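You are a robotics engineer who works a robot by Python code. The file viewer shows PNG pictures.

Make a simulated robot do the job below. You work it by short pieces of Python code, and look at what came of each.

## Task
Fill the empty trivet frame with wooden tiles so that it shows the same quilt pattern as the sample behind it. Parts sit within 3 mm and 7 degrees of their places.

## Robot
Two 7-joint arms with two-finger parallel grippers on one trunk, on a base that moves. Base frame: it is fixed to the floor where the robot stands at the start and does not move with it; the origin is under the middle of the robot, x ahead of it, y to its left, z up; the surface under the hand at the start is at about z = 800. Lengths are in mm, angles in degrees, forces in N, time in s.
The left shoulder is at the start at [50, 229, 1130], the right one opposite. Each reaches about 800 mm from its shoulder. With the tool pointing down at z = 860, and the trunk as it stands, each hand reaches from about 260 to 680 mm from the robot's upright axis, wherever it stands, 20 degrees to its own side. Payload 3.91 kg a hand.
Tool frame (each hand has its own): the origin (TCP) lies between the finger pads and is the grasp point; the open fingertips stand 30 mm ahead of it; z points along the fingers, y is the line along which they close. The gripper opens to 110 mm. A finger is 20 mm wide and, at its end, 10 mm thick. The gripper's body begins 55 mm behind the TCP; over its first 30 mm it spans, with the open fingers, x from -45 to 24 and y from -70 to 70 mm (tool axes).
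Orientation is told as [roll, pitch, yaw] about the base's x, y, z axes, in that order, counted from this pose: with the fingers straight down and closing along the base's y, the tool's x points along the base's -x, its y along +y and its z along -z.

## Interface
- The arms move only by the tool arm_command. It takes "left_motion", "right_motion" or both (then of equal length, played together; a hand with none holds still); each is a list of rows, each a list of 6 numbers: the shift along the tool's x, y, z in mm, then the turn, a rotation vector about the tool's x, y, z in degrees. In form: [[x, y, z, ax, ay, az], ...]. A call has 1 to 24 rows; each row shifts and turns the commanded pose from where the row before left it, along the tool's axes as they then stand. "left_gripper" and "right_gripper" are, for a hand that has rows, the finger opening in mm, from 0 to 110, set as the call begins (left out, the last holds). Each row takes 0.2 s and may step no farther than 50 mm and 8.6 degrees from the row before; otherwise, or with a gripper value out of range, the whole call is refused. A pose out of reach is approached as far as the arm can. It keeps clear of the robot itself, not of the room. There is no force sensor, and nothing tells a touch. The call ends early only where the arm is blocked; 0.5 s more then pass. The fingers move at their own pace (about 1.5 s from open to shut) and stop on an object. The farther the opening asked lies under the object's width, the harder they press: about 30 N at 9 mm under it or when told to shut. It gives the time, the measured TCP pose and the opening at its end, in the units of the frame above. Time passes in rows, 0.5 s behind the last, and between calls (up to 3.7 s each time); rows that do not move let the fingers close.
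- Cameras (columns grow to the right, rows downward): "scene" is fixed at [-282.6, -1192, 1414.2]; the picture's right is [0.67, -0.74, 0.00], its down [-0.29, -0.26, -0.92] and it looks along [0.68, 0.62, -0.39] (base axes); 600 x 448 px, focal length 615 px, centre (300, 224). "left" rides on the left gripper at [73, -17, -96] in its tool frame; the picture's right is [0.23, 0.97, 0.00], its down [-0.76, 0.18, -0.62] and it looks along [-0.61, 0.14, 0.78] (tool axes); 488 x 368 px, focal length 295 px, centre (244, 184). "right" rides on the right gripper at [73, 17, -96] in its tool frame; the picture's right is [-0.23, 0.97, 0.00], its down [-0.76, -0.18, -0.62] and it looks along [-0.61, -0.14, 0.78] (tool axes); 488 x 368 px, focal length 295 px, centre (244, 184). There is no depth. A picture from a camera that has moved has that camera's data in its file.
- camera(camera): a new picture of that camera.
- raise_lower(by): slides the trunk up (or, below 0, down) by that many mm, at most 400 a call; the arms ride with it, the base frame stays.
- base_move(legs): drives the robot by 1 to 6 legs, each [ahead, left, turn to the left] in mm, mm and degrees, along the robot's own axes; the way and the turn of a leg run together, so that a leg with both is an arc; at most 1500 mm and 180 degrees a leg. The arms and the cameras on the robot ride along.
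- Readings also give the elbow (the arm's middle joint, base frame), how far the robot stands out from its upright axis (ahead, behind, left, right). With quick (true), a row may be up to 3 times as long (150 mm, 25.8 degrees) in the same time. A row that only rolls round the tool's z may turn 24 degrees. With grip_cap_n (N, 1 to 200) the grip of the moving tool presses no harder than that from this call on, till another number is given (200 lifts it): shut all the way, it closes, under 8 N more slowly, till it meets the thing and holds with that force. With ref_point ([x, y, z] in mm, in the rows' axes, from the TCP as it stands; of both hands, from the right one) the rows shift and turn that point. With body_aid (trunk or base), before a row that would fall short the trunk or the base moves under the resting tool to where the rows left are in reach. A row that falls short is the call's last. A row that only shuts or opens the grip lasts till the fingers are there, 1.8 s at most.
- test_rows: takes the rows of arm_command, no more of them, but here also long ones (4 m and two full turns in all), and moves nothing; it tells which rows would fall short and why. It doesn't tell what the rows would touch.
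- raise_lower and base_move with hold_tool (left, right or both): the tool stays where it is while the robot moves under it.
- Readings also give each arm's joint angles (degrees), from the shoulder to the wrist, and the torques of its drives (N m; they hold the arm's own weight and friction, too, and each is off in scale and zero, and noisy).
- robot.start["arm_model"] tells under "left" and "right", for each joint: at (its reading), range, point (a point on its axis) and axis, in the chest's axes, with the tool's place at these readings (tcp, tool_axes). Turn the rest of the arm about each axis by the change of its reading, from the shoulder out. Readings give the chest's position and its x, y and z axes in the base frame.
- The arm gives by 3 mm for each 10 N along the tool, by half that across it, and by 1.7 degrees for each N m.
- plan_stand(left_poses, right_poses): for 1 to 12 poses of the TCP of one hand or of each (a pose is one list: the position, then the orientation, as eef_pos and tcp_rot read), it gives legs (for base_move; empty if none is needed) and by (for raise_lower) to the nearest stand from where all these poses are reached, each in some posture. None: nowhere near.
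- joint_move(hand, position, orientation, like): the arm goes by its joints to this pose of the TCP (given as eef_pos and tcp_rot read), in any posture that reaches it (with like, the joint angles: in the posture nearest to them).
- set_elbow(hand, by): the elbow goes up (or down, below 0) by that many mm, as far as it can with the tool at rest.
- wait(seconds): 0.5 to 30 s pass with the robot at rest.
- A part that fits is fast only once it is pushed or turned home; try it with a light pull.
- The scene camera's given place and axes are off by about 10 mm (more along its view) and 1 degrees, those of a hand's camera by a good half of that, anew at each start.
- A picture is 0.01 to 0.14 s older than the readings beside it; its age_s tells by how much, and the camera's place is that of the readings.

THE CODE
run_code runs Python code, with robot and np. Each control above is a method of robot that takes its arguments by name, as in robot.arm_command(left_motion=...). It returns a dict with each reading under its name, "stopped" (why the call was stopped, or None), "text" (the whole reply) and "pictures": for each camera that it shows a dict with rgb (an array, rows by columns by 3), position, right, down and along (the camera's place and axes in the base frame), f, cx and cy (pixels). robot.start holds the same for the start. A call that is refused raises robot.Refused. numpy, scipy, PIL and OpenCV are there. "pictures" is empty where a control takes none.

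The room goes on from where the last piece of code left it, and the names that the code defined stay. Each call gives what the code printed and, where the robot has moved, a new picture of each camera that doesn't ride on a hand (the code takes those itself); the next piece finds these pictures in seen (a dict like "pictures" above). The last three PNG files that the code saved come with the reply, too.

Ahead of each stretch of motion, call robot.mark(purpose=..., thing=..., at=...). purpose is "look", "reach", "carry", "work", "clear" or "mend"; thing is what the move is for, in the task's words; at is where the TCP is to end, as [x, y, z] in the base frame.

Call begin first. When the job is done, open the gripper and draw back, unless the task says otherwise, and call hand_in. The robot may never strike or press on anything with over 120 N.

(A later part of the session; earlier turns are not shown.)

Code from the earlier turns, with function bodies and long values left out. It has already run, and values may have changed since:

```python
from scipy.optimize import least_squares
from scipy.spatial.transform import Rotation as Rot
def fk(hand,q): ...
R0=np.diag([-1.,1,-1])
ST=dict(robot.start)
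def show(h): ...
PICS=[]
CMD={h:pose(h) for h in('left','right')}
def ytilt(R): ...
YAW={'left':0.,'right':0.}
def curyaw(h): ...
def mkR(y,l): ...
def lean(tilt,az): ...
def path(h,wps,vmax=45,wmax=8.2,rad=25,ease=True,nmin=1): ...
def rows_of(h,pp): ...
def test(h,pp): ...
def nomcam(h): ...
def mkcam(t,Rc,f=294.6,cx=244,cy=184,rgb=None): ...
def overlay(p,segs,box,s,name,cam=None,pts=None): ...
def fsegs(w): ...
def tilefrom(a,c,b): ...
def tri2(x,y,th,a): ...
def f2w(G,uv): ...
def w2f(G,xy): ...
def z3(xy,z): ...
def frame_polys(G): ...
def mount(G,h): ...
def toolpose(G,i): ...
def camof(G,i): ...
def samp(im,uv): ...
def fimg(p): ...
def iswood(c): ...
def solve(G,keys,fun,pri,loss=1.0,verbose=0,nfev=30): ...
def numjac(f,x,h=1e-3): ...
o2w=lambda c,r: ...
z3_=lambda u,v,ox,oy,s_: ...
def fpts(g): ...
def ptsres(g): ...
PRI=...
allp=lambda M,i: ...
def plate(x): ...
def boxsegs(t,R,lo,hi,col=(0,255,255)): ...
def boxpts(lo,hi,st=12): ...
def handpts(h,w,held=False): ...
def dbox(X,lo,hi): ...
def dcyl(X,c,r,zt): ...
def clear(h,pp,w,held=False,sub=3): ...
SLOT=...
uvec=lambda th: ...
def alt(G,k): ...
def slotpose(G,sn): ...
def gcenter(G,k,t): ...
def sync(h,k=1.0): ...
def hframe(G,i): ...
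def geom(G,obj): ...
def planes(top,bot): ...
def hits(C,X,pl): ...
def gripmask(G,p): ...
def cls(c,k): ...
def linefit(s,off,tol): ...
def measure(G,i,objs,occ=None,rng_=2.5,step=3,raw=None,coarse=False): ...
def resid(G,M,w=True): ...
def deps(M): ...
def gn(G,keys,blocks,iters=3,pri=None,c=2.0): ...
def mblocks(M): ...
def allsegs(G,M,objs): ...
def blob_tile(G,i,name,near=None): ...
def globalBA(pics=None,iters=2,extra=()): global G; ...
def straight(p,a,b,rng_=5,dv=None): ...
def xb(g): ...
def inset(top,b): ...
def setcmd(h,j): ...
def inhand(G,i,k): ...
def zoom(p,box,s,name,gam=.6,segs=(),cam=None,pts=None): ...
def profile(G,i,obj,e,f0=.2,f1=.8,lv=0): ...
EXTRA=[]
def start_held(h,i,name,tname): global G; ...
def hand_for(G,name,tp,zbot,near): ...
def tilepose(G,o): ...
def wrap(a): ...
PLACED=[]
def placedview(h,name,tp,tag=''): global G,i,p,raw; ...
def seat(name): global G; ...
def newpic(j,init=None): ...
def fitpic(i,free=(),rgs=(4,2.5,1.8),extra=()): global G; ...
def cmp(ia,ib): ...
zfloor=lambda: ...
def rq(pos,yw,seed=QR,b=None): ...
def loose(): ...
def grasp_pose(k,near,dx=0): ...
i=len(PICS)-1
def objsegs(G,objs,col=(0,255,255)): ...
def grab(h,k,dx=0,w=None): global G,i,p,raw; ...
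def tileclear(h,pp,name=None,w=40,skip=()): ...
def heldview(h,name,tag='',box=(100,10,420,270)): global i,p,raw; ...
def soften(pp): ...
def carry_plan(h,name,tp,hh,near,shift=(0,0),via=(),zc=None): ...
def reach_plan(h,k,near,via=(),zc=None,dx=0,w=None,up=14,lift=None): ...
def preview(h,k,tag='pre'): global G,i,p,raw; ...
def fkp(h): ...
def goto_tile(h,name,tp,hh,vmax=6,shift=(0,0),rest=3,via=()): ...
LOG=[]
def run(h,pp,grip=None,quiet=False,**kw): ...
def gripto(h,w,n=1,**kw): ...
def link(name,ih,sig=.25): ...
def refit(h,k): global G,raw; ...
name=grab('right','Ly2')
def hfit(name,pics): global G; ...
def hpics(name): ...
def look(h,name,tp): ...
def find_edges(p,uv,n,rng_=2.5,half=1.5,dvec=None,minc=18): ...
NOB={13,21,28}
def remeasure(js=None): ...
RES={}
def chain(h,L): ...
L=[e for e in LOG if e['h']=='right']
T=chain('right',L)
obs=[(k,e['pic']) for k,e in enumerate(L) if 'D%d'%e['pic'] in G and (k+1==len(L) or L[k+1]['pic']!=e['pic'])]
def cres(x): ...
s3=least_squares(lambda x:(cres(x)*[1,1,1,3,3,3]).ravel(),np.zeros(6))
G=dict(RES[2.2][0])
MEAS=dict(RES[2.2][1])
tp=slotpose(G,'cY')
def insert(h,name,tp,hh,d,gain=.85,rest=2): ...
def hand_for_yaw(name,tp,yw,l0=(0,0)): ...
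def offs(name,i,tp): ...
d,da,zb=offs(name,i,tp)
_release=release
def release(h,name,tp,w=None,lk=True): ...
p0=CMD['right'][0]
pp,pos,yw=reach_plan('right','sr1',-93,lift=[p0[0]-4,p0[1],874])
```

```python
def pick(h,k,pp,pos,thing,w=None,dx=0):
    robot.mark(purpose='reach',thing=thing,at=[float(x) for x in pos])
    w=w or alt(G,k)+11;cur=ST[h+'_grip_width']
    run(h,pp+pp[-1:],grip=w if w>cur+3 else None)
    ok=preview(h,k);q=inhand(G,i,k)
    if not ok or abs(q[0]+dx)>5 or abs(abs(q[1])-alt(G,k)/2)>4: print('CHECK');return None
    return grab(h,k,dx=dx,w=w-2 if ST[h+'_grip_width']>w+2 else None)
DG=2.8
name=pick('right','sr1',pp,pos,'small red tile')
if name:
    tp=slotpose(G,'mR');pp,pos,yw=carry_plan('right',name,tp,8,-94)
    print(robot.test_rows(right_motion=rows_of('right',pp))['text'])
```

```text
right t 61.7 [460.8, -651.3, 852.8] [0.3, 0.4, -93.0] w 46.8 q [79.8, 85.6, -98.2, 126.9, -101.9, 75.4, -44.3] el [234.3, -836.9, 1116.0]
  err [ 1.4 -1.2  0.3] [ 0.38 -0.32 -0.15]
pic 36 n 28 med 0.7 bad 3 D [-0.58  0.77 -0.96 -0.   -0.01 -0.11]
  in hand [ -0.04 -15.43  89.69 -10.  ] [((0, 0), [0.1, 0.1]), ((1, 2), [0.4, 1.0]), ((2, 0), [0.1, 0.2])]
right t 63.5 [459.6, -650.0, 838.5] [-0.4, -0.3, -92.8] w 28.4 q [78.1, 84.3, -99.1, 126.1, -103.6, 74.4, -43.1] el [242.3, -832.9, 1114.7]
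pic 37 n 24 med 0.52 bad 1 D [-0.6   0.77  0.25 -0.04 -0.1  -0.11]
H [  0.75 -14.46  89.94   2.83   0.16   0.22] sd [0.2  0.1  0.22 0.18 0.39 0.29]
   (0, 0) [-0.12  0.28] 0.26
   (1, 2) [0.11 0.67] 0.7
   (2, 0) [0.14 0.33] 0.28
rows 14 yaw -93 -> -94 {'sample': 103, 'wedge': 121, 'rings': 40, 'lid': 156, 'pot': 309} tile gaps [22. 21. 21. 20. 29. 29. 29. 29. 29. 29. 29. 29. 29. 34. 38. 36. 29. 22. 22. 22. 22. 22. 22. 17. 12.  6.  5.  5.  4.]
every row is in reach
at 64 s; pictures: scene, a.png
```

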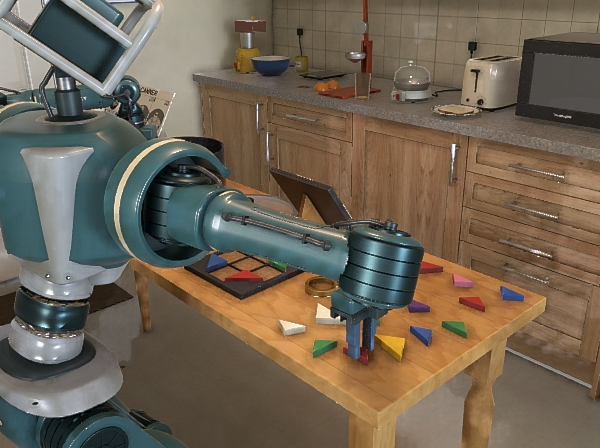

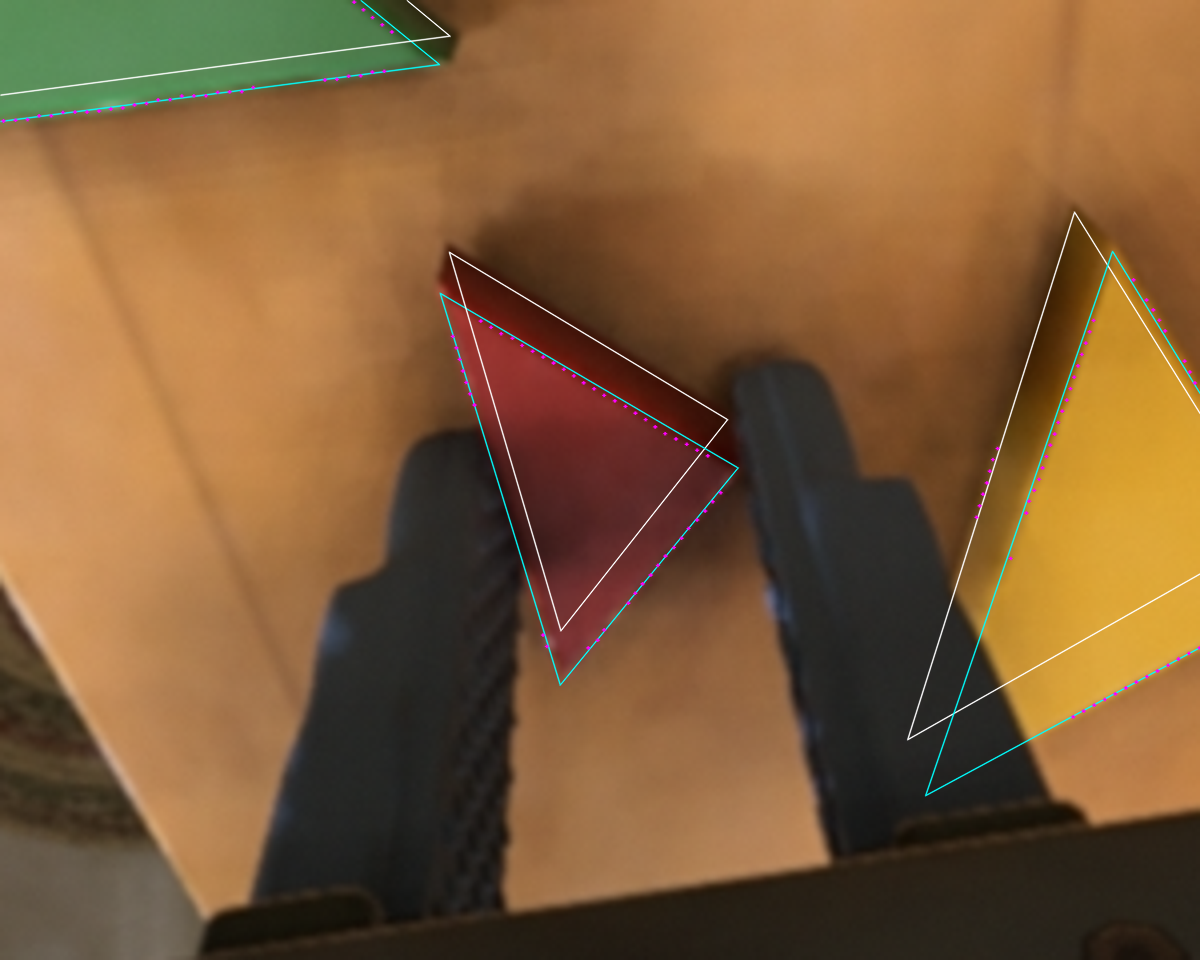

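```python
GAM=1.5;PRI['TD']=(np.array([40.95,28.5,12.]),np.array([.12,.12,.1]));remeasure();sd=globalBA(extra=EXTRA);print(G['ZF'],G['H'+name])
from scipy.optimize import linprog
INSLOT={'cG':'Lg2f','cR':'Lr1f','cB':'Lb1f','cY':'Ly2f'}
def slot_cons(sn):
    """half planes n.x<=d (world) for the three sides of the slot, plus the end walls"""
    ci,cj,th,sz=SLOT[sn];Pp,wr=G['FD'][:2];cell=Pp-wr;A=cell/np.sqrt(2) if sz=='L' else cell/2
    m=np.array([ci,cj])*Pp-uvec(th)*(0 if sz=='L' else cell/2);V=f2w(G,tri2(*m,th,A));out=[]
    for e in range(3):
        a,b=V[e],V[(e+1)%3];n=np.array([b[1]-a[1],a[0]-b[0]]);n/=np.linalg.norm(n);d=n@a;kind='wall'
        nb=[]
        for s2_,v in SLOT.items():
            if s2_==sn or v[:2]!=(ci,cj): continue
            t=slotpose(G,s2_);W=tri2(*t,alt(G,v[3]))
            if (np.abs(W@n-d)<1.2).sum()>=2 and (W@n-d).min()>0:
                tt=(b-a)/np.linalg.norm(b-a);s_=np.sort((W[np.abs(W@n-d)<1.2]-a)@tt)
                if s_[-1]>5 and s_[0]<np.linalg.norm(b-a)-5: nb.append(s2_)
        if not nb: out.append((n,d,'wall',e))
        for s2_ in nb:
            if s2_ in INSLOT:
                k=INSLOT[s2_];W=tri2(*G['T'+k][:3],alt(G,k));q=W[np.argsort(W@n)[:2]];out.append((n,min((q@n).mean(),(q@n).min()+.2),s2_,e))
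            else: out.append((n,d,'free',e))
    return out
def target(sn,verbose=True):
    t=slotpose(G,sn);W=tri2(*t,alt(G,SLOT[sn][3]));C=slot_cons(sn)
    A=[np.r_[n,1] for n,d,k,e in C];b=[d-(W@n).max() for n,d,k,e in C]
    r=linprog([0,0,-1],A,b,bounds=[(-2,2),(-2,2),(None,None)]);t[:2]+=r.x[:2]
    if verbose: print(sn,'shift',r.x[:2],'play',round(r.x[2],2),[(c[2],round(x,2)) for c,x in zip(C,b)])
    return t
def gaps(sn,o):
    W=geom(G,o)[1][:,:2];return [(k,round(float(d-(W@n).max()),2)) for n,d,k,e in slot_cons(sn)]
tp=target('mR');setcmd('right',i)
pp,pos,yw=carry_plan('right',name,tp,8,-94)
robot.mark(purpose='carry',thing='small red tile',at=[float(pos[0]),float(pos[1]),847.])
run('right',pp+pp[-1:]*2)
d,da,zb=look('right',name,tp)
if np.linalg.norm(d)<3:
    goto_tile('right',name,tp,5.5)
    d,da,zb=look('right',name,tp);print(gaps('mR',('H',name,i)))
```

```text
n 1684 med|r| 0.39 >3: 0.021
Mleft [ 1.08 -4.04  5.43  0.29 -0.05  0.22] +- [0.25 0.2  0.37 0.04 0.05 0.05]
Mright [-0.83 -7.03  0.51 -0.23 -0.22 -0.35] +- [0.21 0.14 0.37 0.03 0.04 0.05]
F [ 569.25 -244.84   -3.87] +- [0.16 0.17 0.05]
FD [ 63.04   2.97 105.05  92.62 125.73  11.99   6.95] +- [0.06 0.03 0.09 0.08 0.14 0.16 0.13]
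TD [40.94 28.51 12.09] +- [0.06 0.07 0.08]
z0 [799.45] +- [0.39]
[7.63] [  0.22 -14.38  89.96   2.99   0.33   0.3 ]
mR shift [-0. -0.] play 0.63 [('free', np.float64(0.63)), ('free', np.float64(0.63)), ('wall', np.float64(0.63))]
rows 14 yaw -93 -> -94 {'sample': 103, 'wedge': 121, 'rings': 40, 'lid': 156, 'pot': 309} tile gaps [21. 21. 20. 20. 29. 29. 29. 29. 29. 29. 29. 29. 29. 34. 38. 36. 29. 22. 22. 22. 22. 22. 22. 17. 12.  6.  5.  5.  4.]
right t 66.8 [556.1, -244.8, 854.8] [0.1, 0.0, -94.0] w 28.3 q [81.9, 5.5, -95.8, 87.4, -97.9, 83.1, -3.2] el [497.5, -538.5, 1083.7]
  err [ 1.8 -1.2  0.6] [-0.01 -0.1  -0.17]
pic 38 n 56 med 0.45 bad 3 D [-0.45  0.1  -0.71 -0.04  0.03 -0.04]
  held: [((0, 0), [0.5, 0.7]), ((1, 2), [-0.5, -0.5]), ((1, 1), [1.0, 1.0]), ((2, 0), [-0.0, 0.1])]
off [ 1.6  -1.18] -0.15 h [7.72 8.15 8.  ] tips above floor 17.0
pic 39 n 54 med 0.57 bad 3 D [ 0.16 -0.64 -1.12 -0.03 -0.03 -0.04]
  held: [((0, 0), [0.1, 0.3]), ((1, 2), [-0.3, -0.4]), ((1, 1), [1.1, 1.1]), ((2, 0), [0.0, 0.1])]
off [ 0.92 -0.17] -0.13 h [5.4  5.98 5.73] tips above floor 14.7
[('free', -0.13), ('free', -0.01), ('wall', 1.5)]
at 68 s; pictures: scene, a.png, b.png
```

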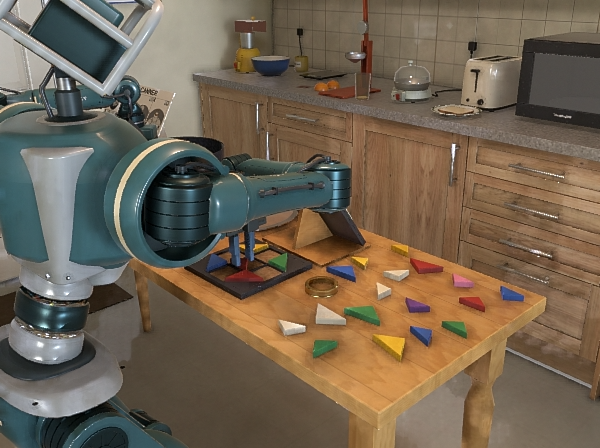

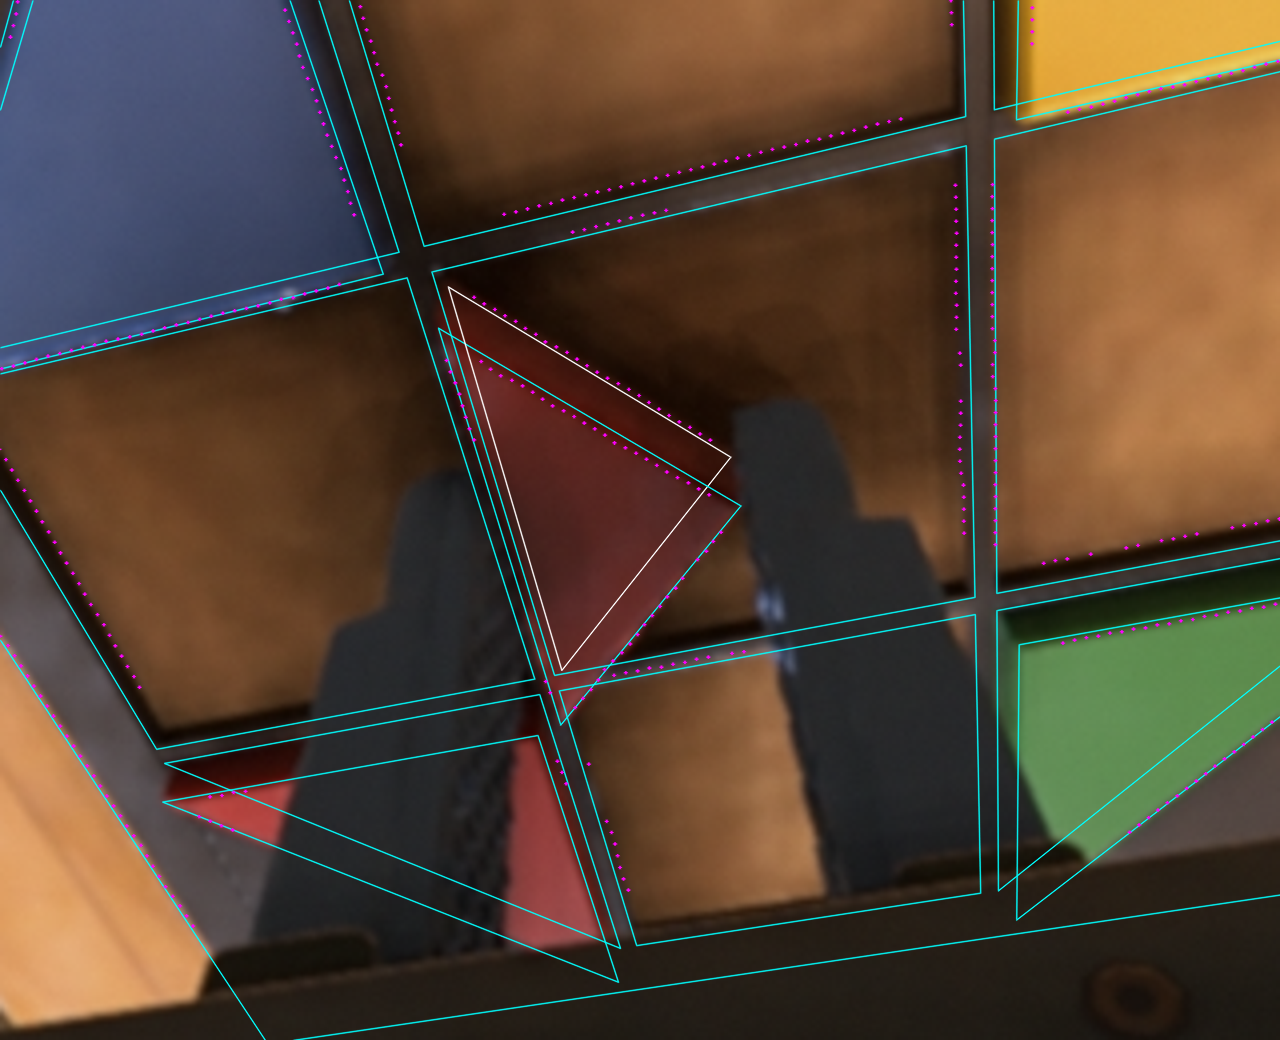

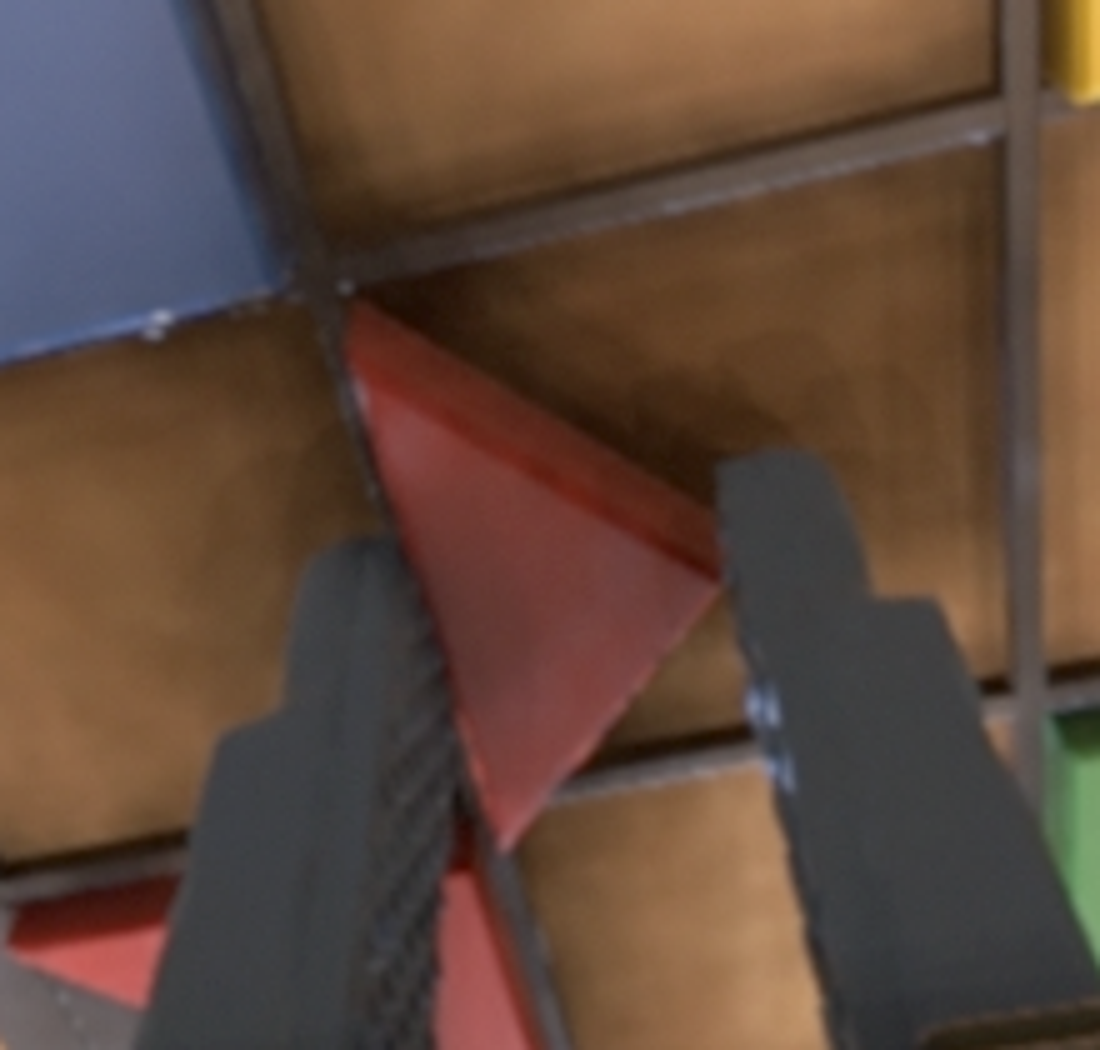

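```python
def lower_slide(h,name,tp,hh,rest=2,first=(0,0),push=(0,0)):
    """go down (with the sideways part 'first'), then slide to the place"""
    t2=tp.copy();t2[:2]+=push;pos,yw=hand_for(G,name,t2,zfloor()+hh,YAW[h]);p0=CMD[h][0];yw=YAW[h]+.7*(yw-YAW[h]);l0=curyaw(h)[1]*.3
    pos[:2]=hand_for_yaw(name,t2,yw,l0);q=p0[:2]+first
    n=max(1,int(np.ceil((p0[2]-pos[2])/3)))
    pp=[np.r_[q,p0[2]+(pos[2]-p0[2])*(k+1)/n,yw,l0] for k in range(n)]+[np.r_[pos,yw,l0]]
    run(h,pp+pp[-1:]*rest,quiet=True)
lower_slide('right',name,tp,1.2,push=-uvec(tp[2])*.25)
heldview('right',name);d,da,zb=offs(name,i,tp);print(gaps('mR',('H',name,i)))
```

```text
pic 40 n 56 med 0.43 bad 2 D [-0.11  0.39  0.88 -0.03  0.   -0.02]
  held: [((0, 0), [0.1, 0.1]), ((1, 2), [-0.3, -0.3]), ((1, 1), [0.9, 1.0]), ((2, 0), [0.1, 0.2])]
off [0.33 0.55] -0.12 h [1.12 1.68 1.45] tips above floor 10.4
[('free', 0.81), ('free', -0.04), ('wall', 0.87)]
at 69 s; pictures: scene, a.png, b.png
```

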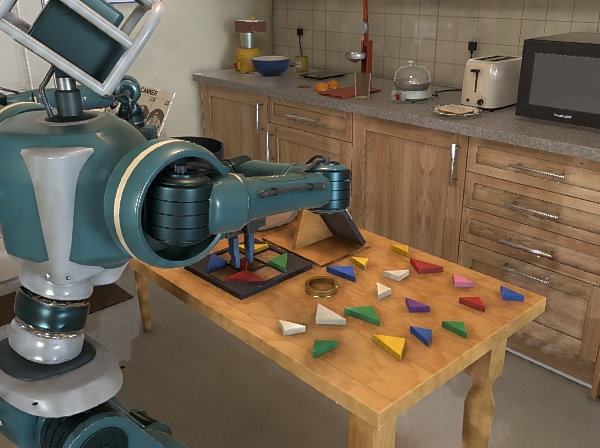

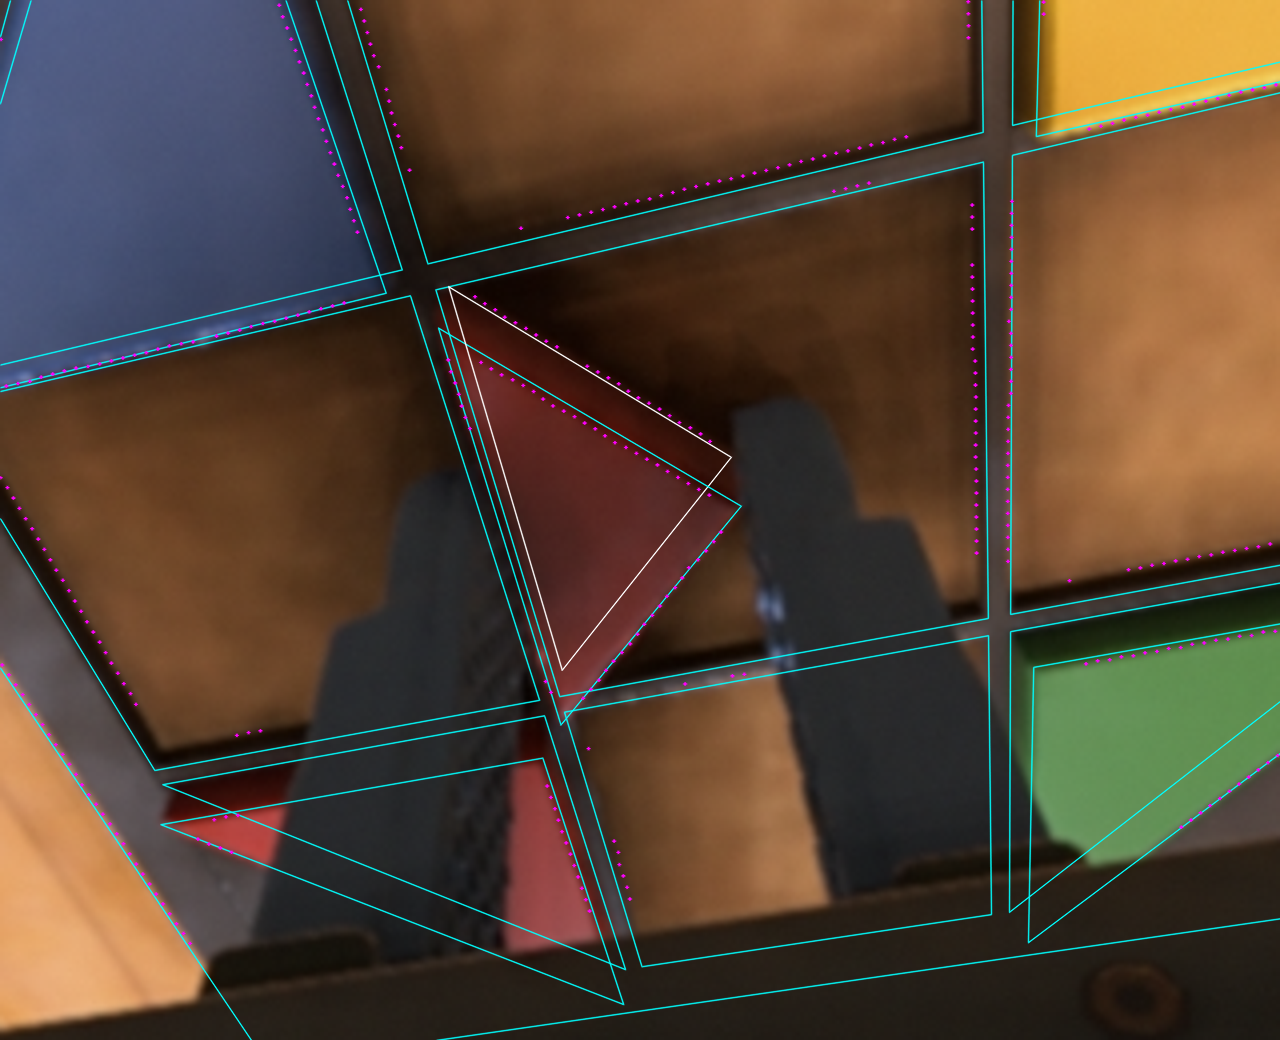

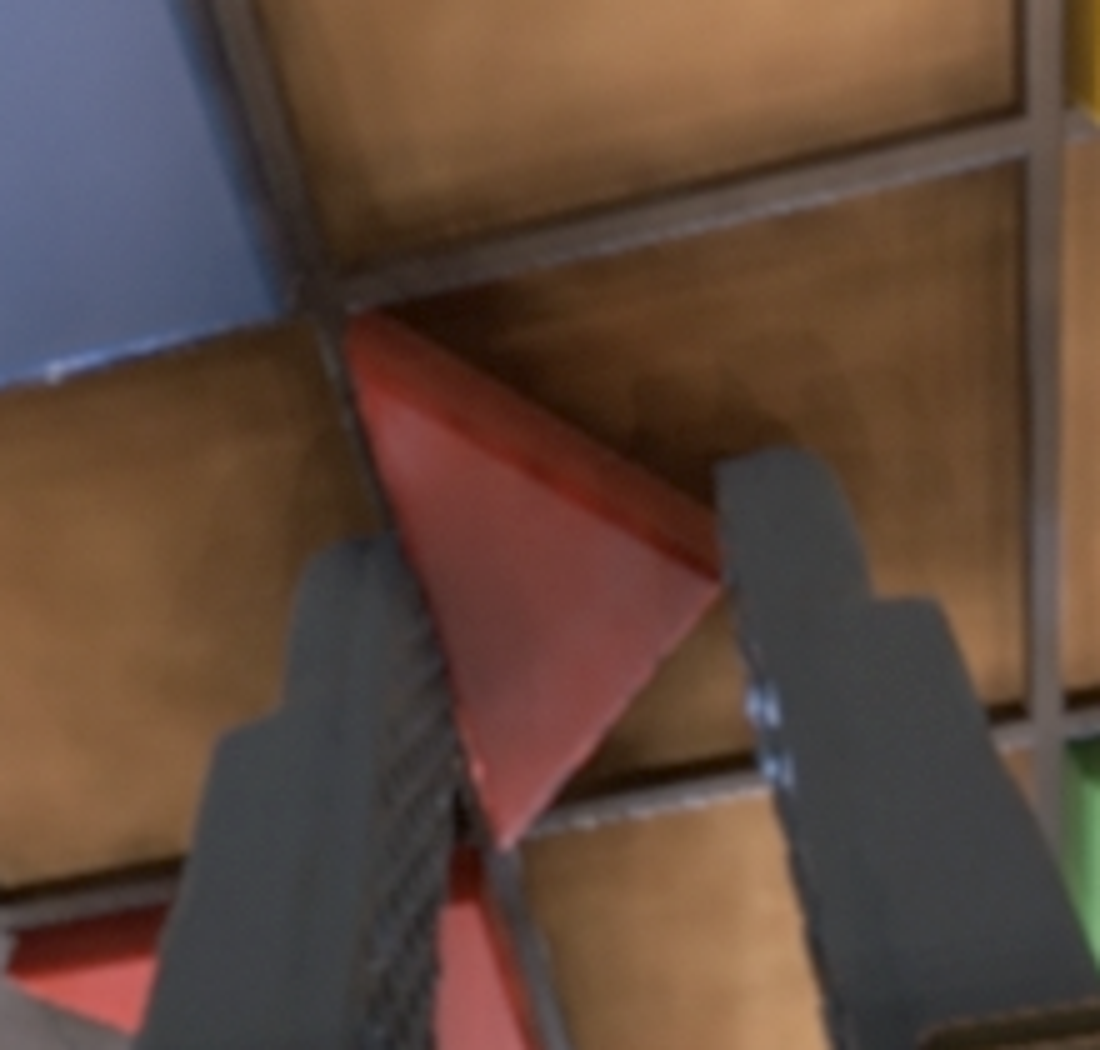

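```python
NOB.add(i)
lower_slide('right',name,tp,1.0,push=-uvec(tp[2])*.45+np.array([0,-.2]),rest=2)
heldview('right',name);d,da,zb=offs(name,i,tp);print(gaps('mR',('H',name,i)))
robot.mark(purpose='clear',thing='small red tile',at=[float(x) for x in CMD['right'][0]+[0,0,30]])
release('right',name,tp);INSLOT['mR']=name[:-1]+'f';print(gaps('mR',PLACED[-1]))
for k,sn in[('sg1','mG'),('sb1','mB'),('sy1','mY')]:
    t=G['T'+k];s_=slotpose(G,sn)
    for o_ in(-90,90):
        y0=(t[2]+o_+290)%360-290;y1=(s_[2]+o_+270)%360-270
        print(k,sn,round(y0),round(y1),rq([*gcenter(G,k,t),840],y0)[:2],rq([*gcenter(G,k,s_),850],y1)[:2])
```

```text
pic 41 n 54 med 0.46 bad 1 D [ 0.31  0.31 -0.39 -0.04  0.06  0.  ]
  held: [((0, 0), [0.1, 0.2]), ((1, 2), [-0.2, -0.3]), ((1, 1), [1.1, 1.0]), ((2, 0), [-0.3, -0.1])]
off [-0.33 -0.14] -0.09 h [0.15 0.72 0.46] tips above floor 9.4
[('free', 0.73), ('free', 0.93), ('wall', 0.27)]
right t 70.3 [553.3, -244.0, 846.9] [0.1, 0.0, -94.0] w 34.4 q [81.2, 5.3, -96.4, 87.3, -98.7, 82.4, -2.8] el [495.9, -536.4, 1079.2]
pic 42 n 44 med 0.35 bad 3 D [ 0.31  0.29 -0.37 -0.05 -0.    0.  ]
hand moved [-0.   -0.02  0.01] free fit [-0.27 -0.15 -0.35  0.39 -0.22  0.65] sd [0.37 0.6  0.35 0.73 1.49 2.09] h [0.63 0.18 0.36]
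pic 42 n 46 med 0.33 bad 3 D [ 0.29  0.3  -0.38 -0.06 -0.01  0.01]
pic 42 n 44 med 0.39 bad 3 D [ 0.3   0.3  -0.37 -0.05 -0.01  0.  ]
  seated fit [-0.53 -0.48] -0.37 [((0, 0), [0.1, -0.0]), ((1, 2), [0.3, 0.0]), ((2, 0), [-0.0, 0.2])]
[('free', 0.49), ('free', 1.22), ('wall', -0.05)]
sg1 mG -9 -4 (array([  84.,   78., -108.,  137., -109.,   75., -109.]), np.float64(0.1)) (array([ 83.,   7., -98.,  87., -96.,  81., -95.]), np.float64(0.2))
sg1 mG -189 -184 (array([  72.,   78.,  -96.,  137., -110.,   77.,   71.]), np.float64(0.1)) (array([  77.,    8.,  -90.,   87., -103.,   87.,   83.]), np.float64(0.0))
sb1 mB -116 -184 (array([ 80.,  70., -95.,  95., -95.,  76., -38.]), np.float64(0.0)) (array([  77.,    2.,  -90.,   81., -103.,   87.,   83.]), np.float64(0.0))
sb1 mB 64 -4 (array([ 112.,   60., -144.,  113., -116.,   57., -169.]), np.float64(93.1)) (array([ 83.,   2., -98.,  81., -96.,  81., -96.]), np.float64(0.2))
sy1 mY -109 86 (array([ 81.,  12., -92.,  44., -94.,  81., -38.]), np.float64(0.1)) (array([  72.,    4.,  -84.,   80., -108.,   92.,  169.]), np.float64(0.2))
sy1 mY -289 -94 (array([  78.,   12.,  -85.,   44., -100.,   84.,  142.]), np.float64(0.0)) (array([ 80.,   4., -94.,  80., -99.,  84.,  -9.]), np.float64(0.1))
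at 70 s; pictures: scene, a.png, b.png
```

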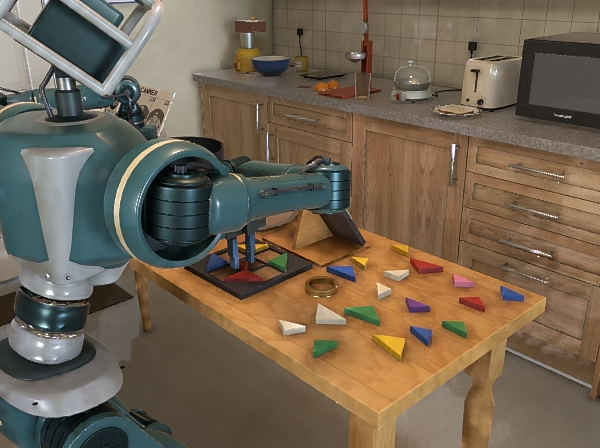

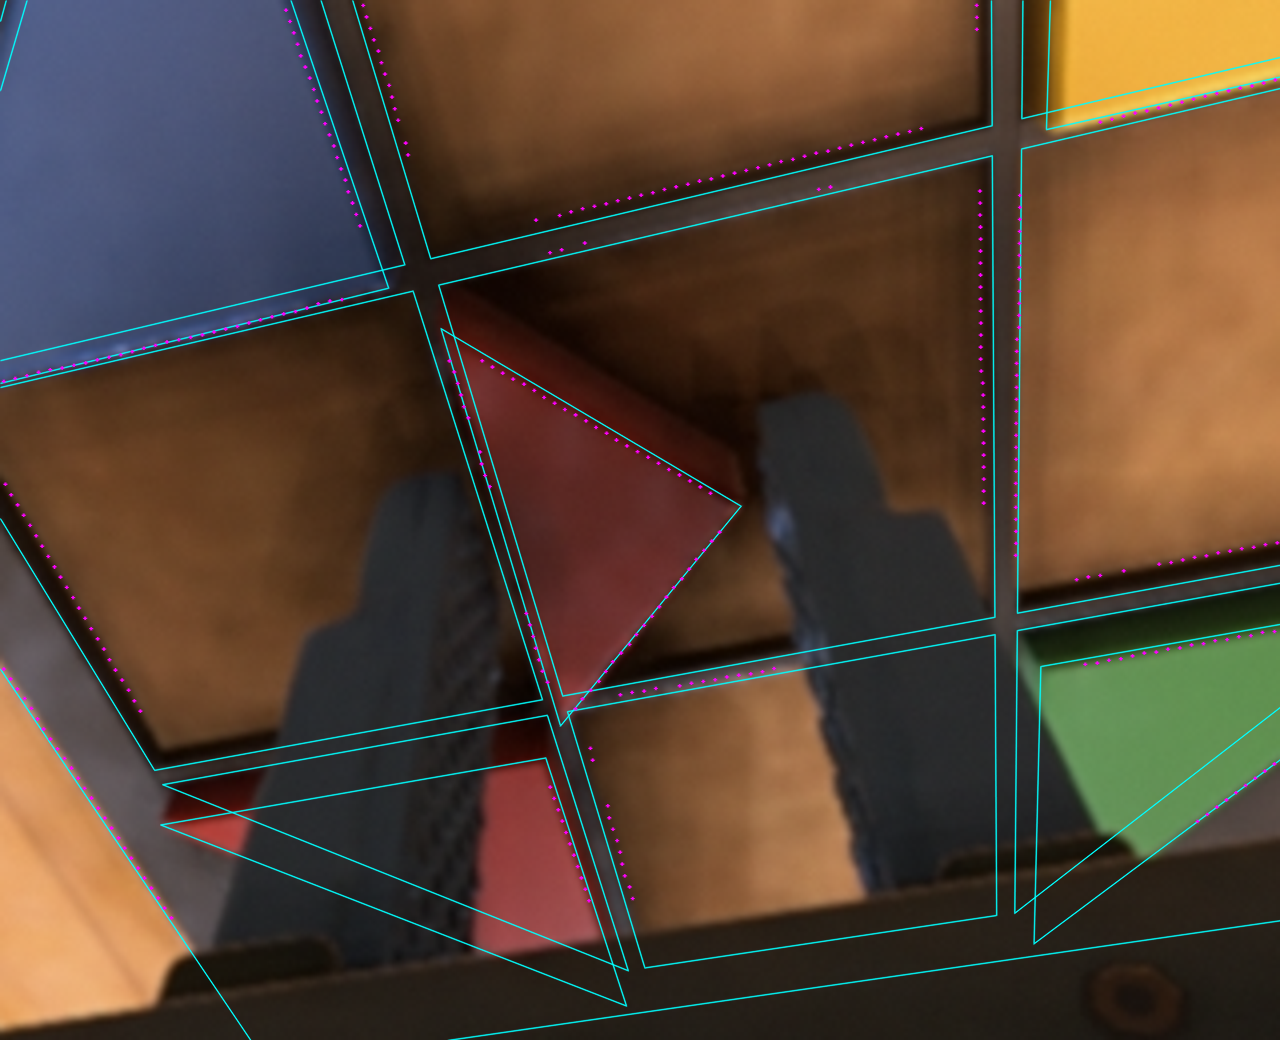

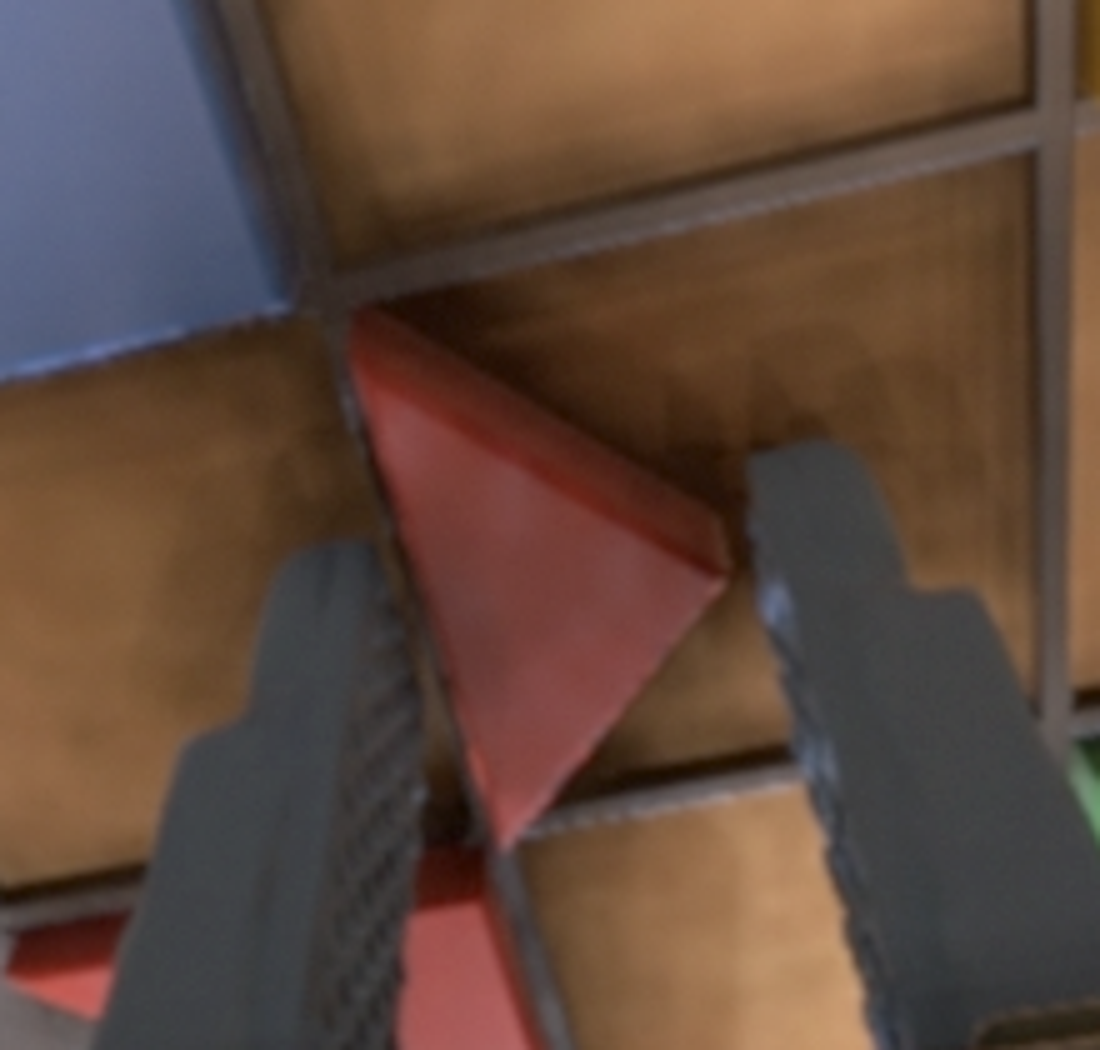

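```python
pp,pos,yw=reach_plan('right','sg1',-9)
name=pick('right','sg1',pp,pos,'small green tile')
if name:
    tp=target('mG');pp,pos,yw=carry_plan('right',name,tp,8.5,-4,shift=-uvec(tp[2])*4)
    print(robot.test_rows(right_motion=rows_of('right',pp))['text'])
```

```text
rows 14 yaw -94 -> -9 {'sample': 104, 'wedge': 120, 'rings': 55, 'lid': 151, 'pot': 309} tile gaps [ 5.  9. 21. 24. 26. 26. 26. 26. 26. 26. 25. 25. 33. 35. 32. 32. 32. 32. 32. 31. 31. 31. 31. 29. 26. 21. 16. 14. 11.]
  at grasp {'sample': 278, 'wedge': 356, 'rings': 134, 'lid': 481, 'pot': 708} 32.2
   every row is in reach
right t 73.4 [430.0, -582.8, 851.8] [0.3, 0.1, -9.0] w 39.0 q [85.0, 78.6, -106.6, 136.9, -106.4, 76.0, -110.6] el [270.1, -827.9, 1118.7]
  err [ 1.5 -0.9 -0.9] [ 0.31  0.05 -0.07]
pic 43 n 26 med 0.71 bad 0 D [-0.26 -0.31  0.06 -0.05 -0.09 -0.01]
  in hand [ -1.34 -13.45  90.08 -10.19] [((0, 0), [0.4, 0.3]), ((1, 2), [0.2, -0.4]), ((1, 1), [0.4, 0.3]), ((2, 0), [0.1, 0.2])]
right t 75.7 [428.2, -581.1, 838.0] [-0.2, 0.2, -8.7] w 28.4 q [83.0, 77.3, -107.7, 136.3, -109.2, 74.7, -109.3] el [278.3, -824.7, 1114.5]
pic 44 n 26 med 0.61 bad 1 D [-0.11  0.04  0.39 -0.01 -0.11 -0.  ]
H [  0.82 -14.21  90.39   3.17   0.2    0.06] sd [0.22 0.09 0.22 0.31 0.37 0.28]
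   (0, 0) [-0.    0.04] 0.23
   (1, 2) [-0.87 -0.33] 0.71
   (1, 1) [0.28 0.21] 0.42
   (2, 0) [ 0.81 -0.74] 0.26
mG shift [-0.43  0.21] play 0.82 [('free', np.float64(0.63)), ('mR', np.float64(1.26)), ('wall', np.float64(0.63))]
rows 12 yaw -9 -> -4 {'sample': 106, 'wedge': 124, 'rings': 55, 'lid': 159, 'pot': 360} tile gaps [37. 36. 36. 30. 30. 30. 30. 30. 30. 30. 30. 37. 38. 30. 22. 22. 22. 22. 22. 17. 12.  7.  4.  4.  4.]
every row is in reach
at 76 s; pictures: scene, a.png
```

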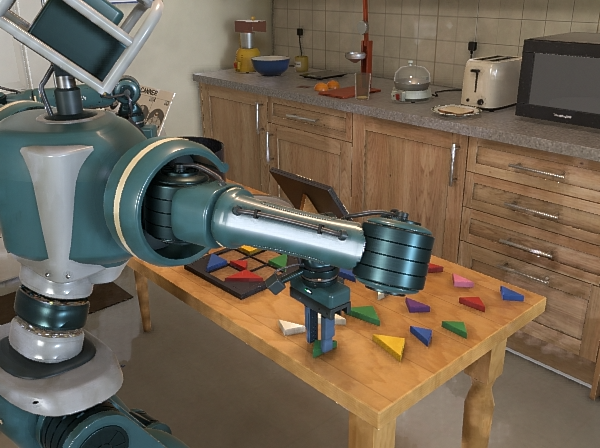

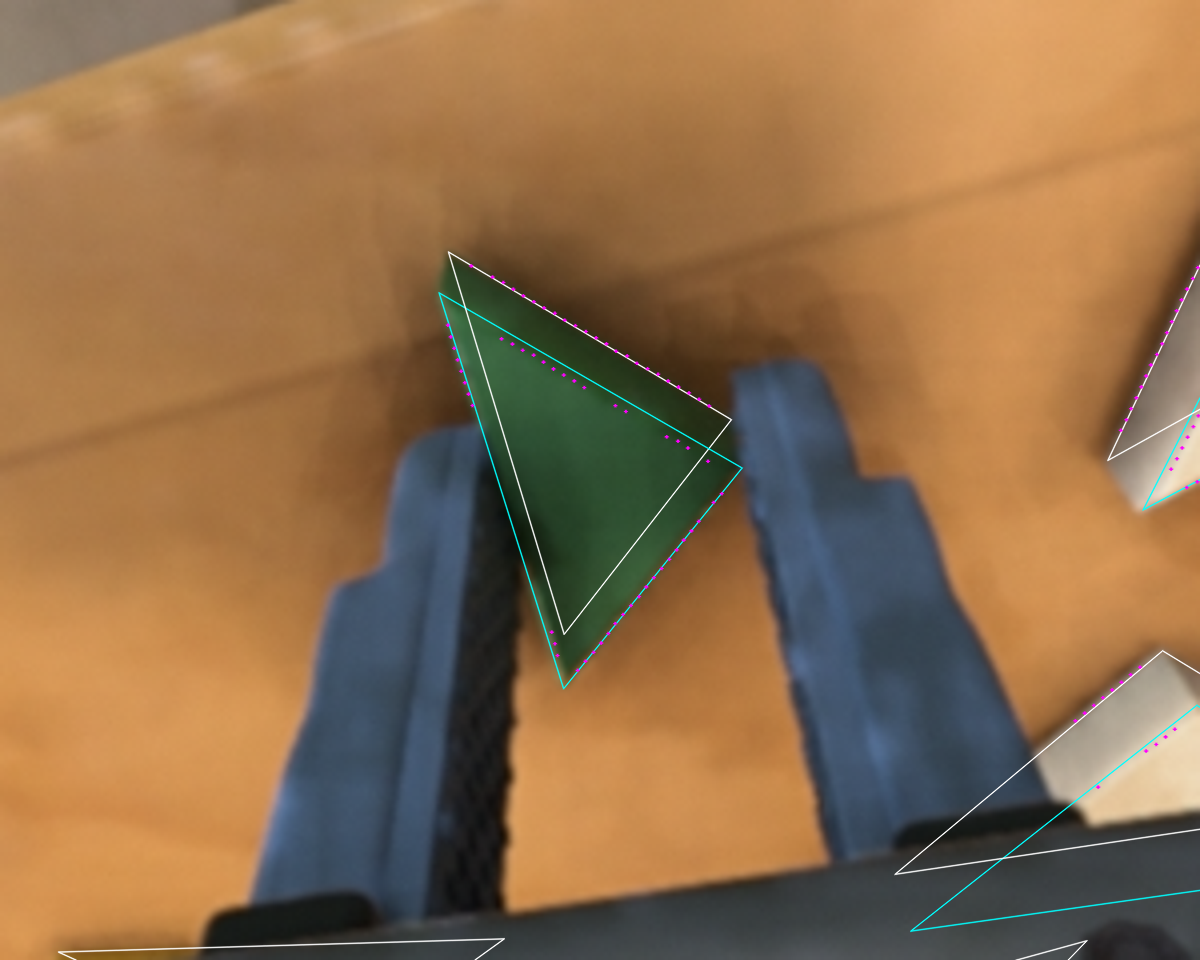

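```python
PRI['H'+name][1][2]=.12
def approach(h,name,sn,pp,pos,thing,h2=5.6):
    global tp,d,da,zb
    robot.mark(purpose='carry',thing=thing,at=[float(x) for x in hand_for(G,name,tp,zfloor()+3.5,YAW[h])[0]])
    run(h,pp+pp[-1:]*2)
    d,da,zb=look(h,name,tp)
    if np.linalg.norm(d)>9 or np.ptp(zb)>2: print('CHECK');return
    refresh();tp=target(sn)
    goto_tile(h,name,tp,h2,vmax=3)
    d,da,zb=look(h,name,tp);print(gaps(sn,('H',name,i)))
def refresh():
    """refit the laid tiles with all pictures that show them"""
    global G
    ks=['T'+o[1] for o in PLACED];M=[m for j in MEAS for m in MEAS[j] if (m[1][0]=='T' and 'T'+m[1][1] in ks) or j==i]
    G,_=gn(G,ks+['D%d'%i],mblocks(M)+[b for b in EXTRA if set(ks)&b[1]],iters=1);setcmd(PICS[i]['cam'],i)
approach('right',name,'mG',pp,pos,'small green tile')
```

```text
right t 78.6 [566.0, -262.8, 856.3] [0.0, 0.1, -4.2] w 28.4 q [85.0, 8.1, -98.9, 88.1, -94.6, 80.3, -94.9] el [500.8, -552.3, 1098.2]
  err [-0.8  0.9  1.8] [0.01 0.1  0.06]
pic 45 n 58 med 1.03 bad 6 D [-0.62 -0.39 -0.98 -0.01  0.07 -0.01]
  held: [((0, 0), [0.6, -0.6]), ((1, 2), [-0.1, -0.2]), ((1, 1), [0.5, 0.8]), ((2, 0), [0.7, 0.6])]
off [-2.09 -3.52] -0.2 h [9.66 9.86 9.85] tips above floor 18.2
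mG shift [-0.68  0.33] play 0.92 [('free', np.float64(0.63)), ('mR', np.float64(1.62)), ('wall', np.float64(0.63))]
pic 46 n 58 med 0.73 bad 4 D [ 0.02  0.37 -0.85 -0.06  0.09 -0.01]
  held: [((0, 0), [0.5, 0.9]), ((1, 2), [0.3, -1.1]), ((2, 0), [0.4, 0.1])]
off [ 1.19 -1.44] -0.16 h [6.37 6.61 6.59] tips above floor 14.8
[('free', 0.94), ('mR', 2.71), ('wall', -0.52)]
at 80 s; pictures: scene, a.png, b.png
```

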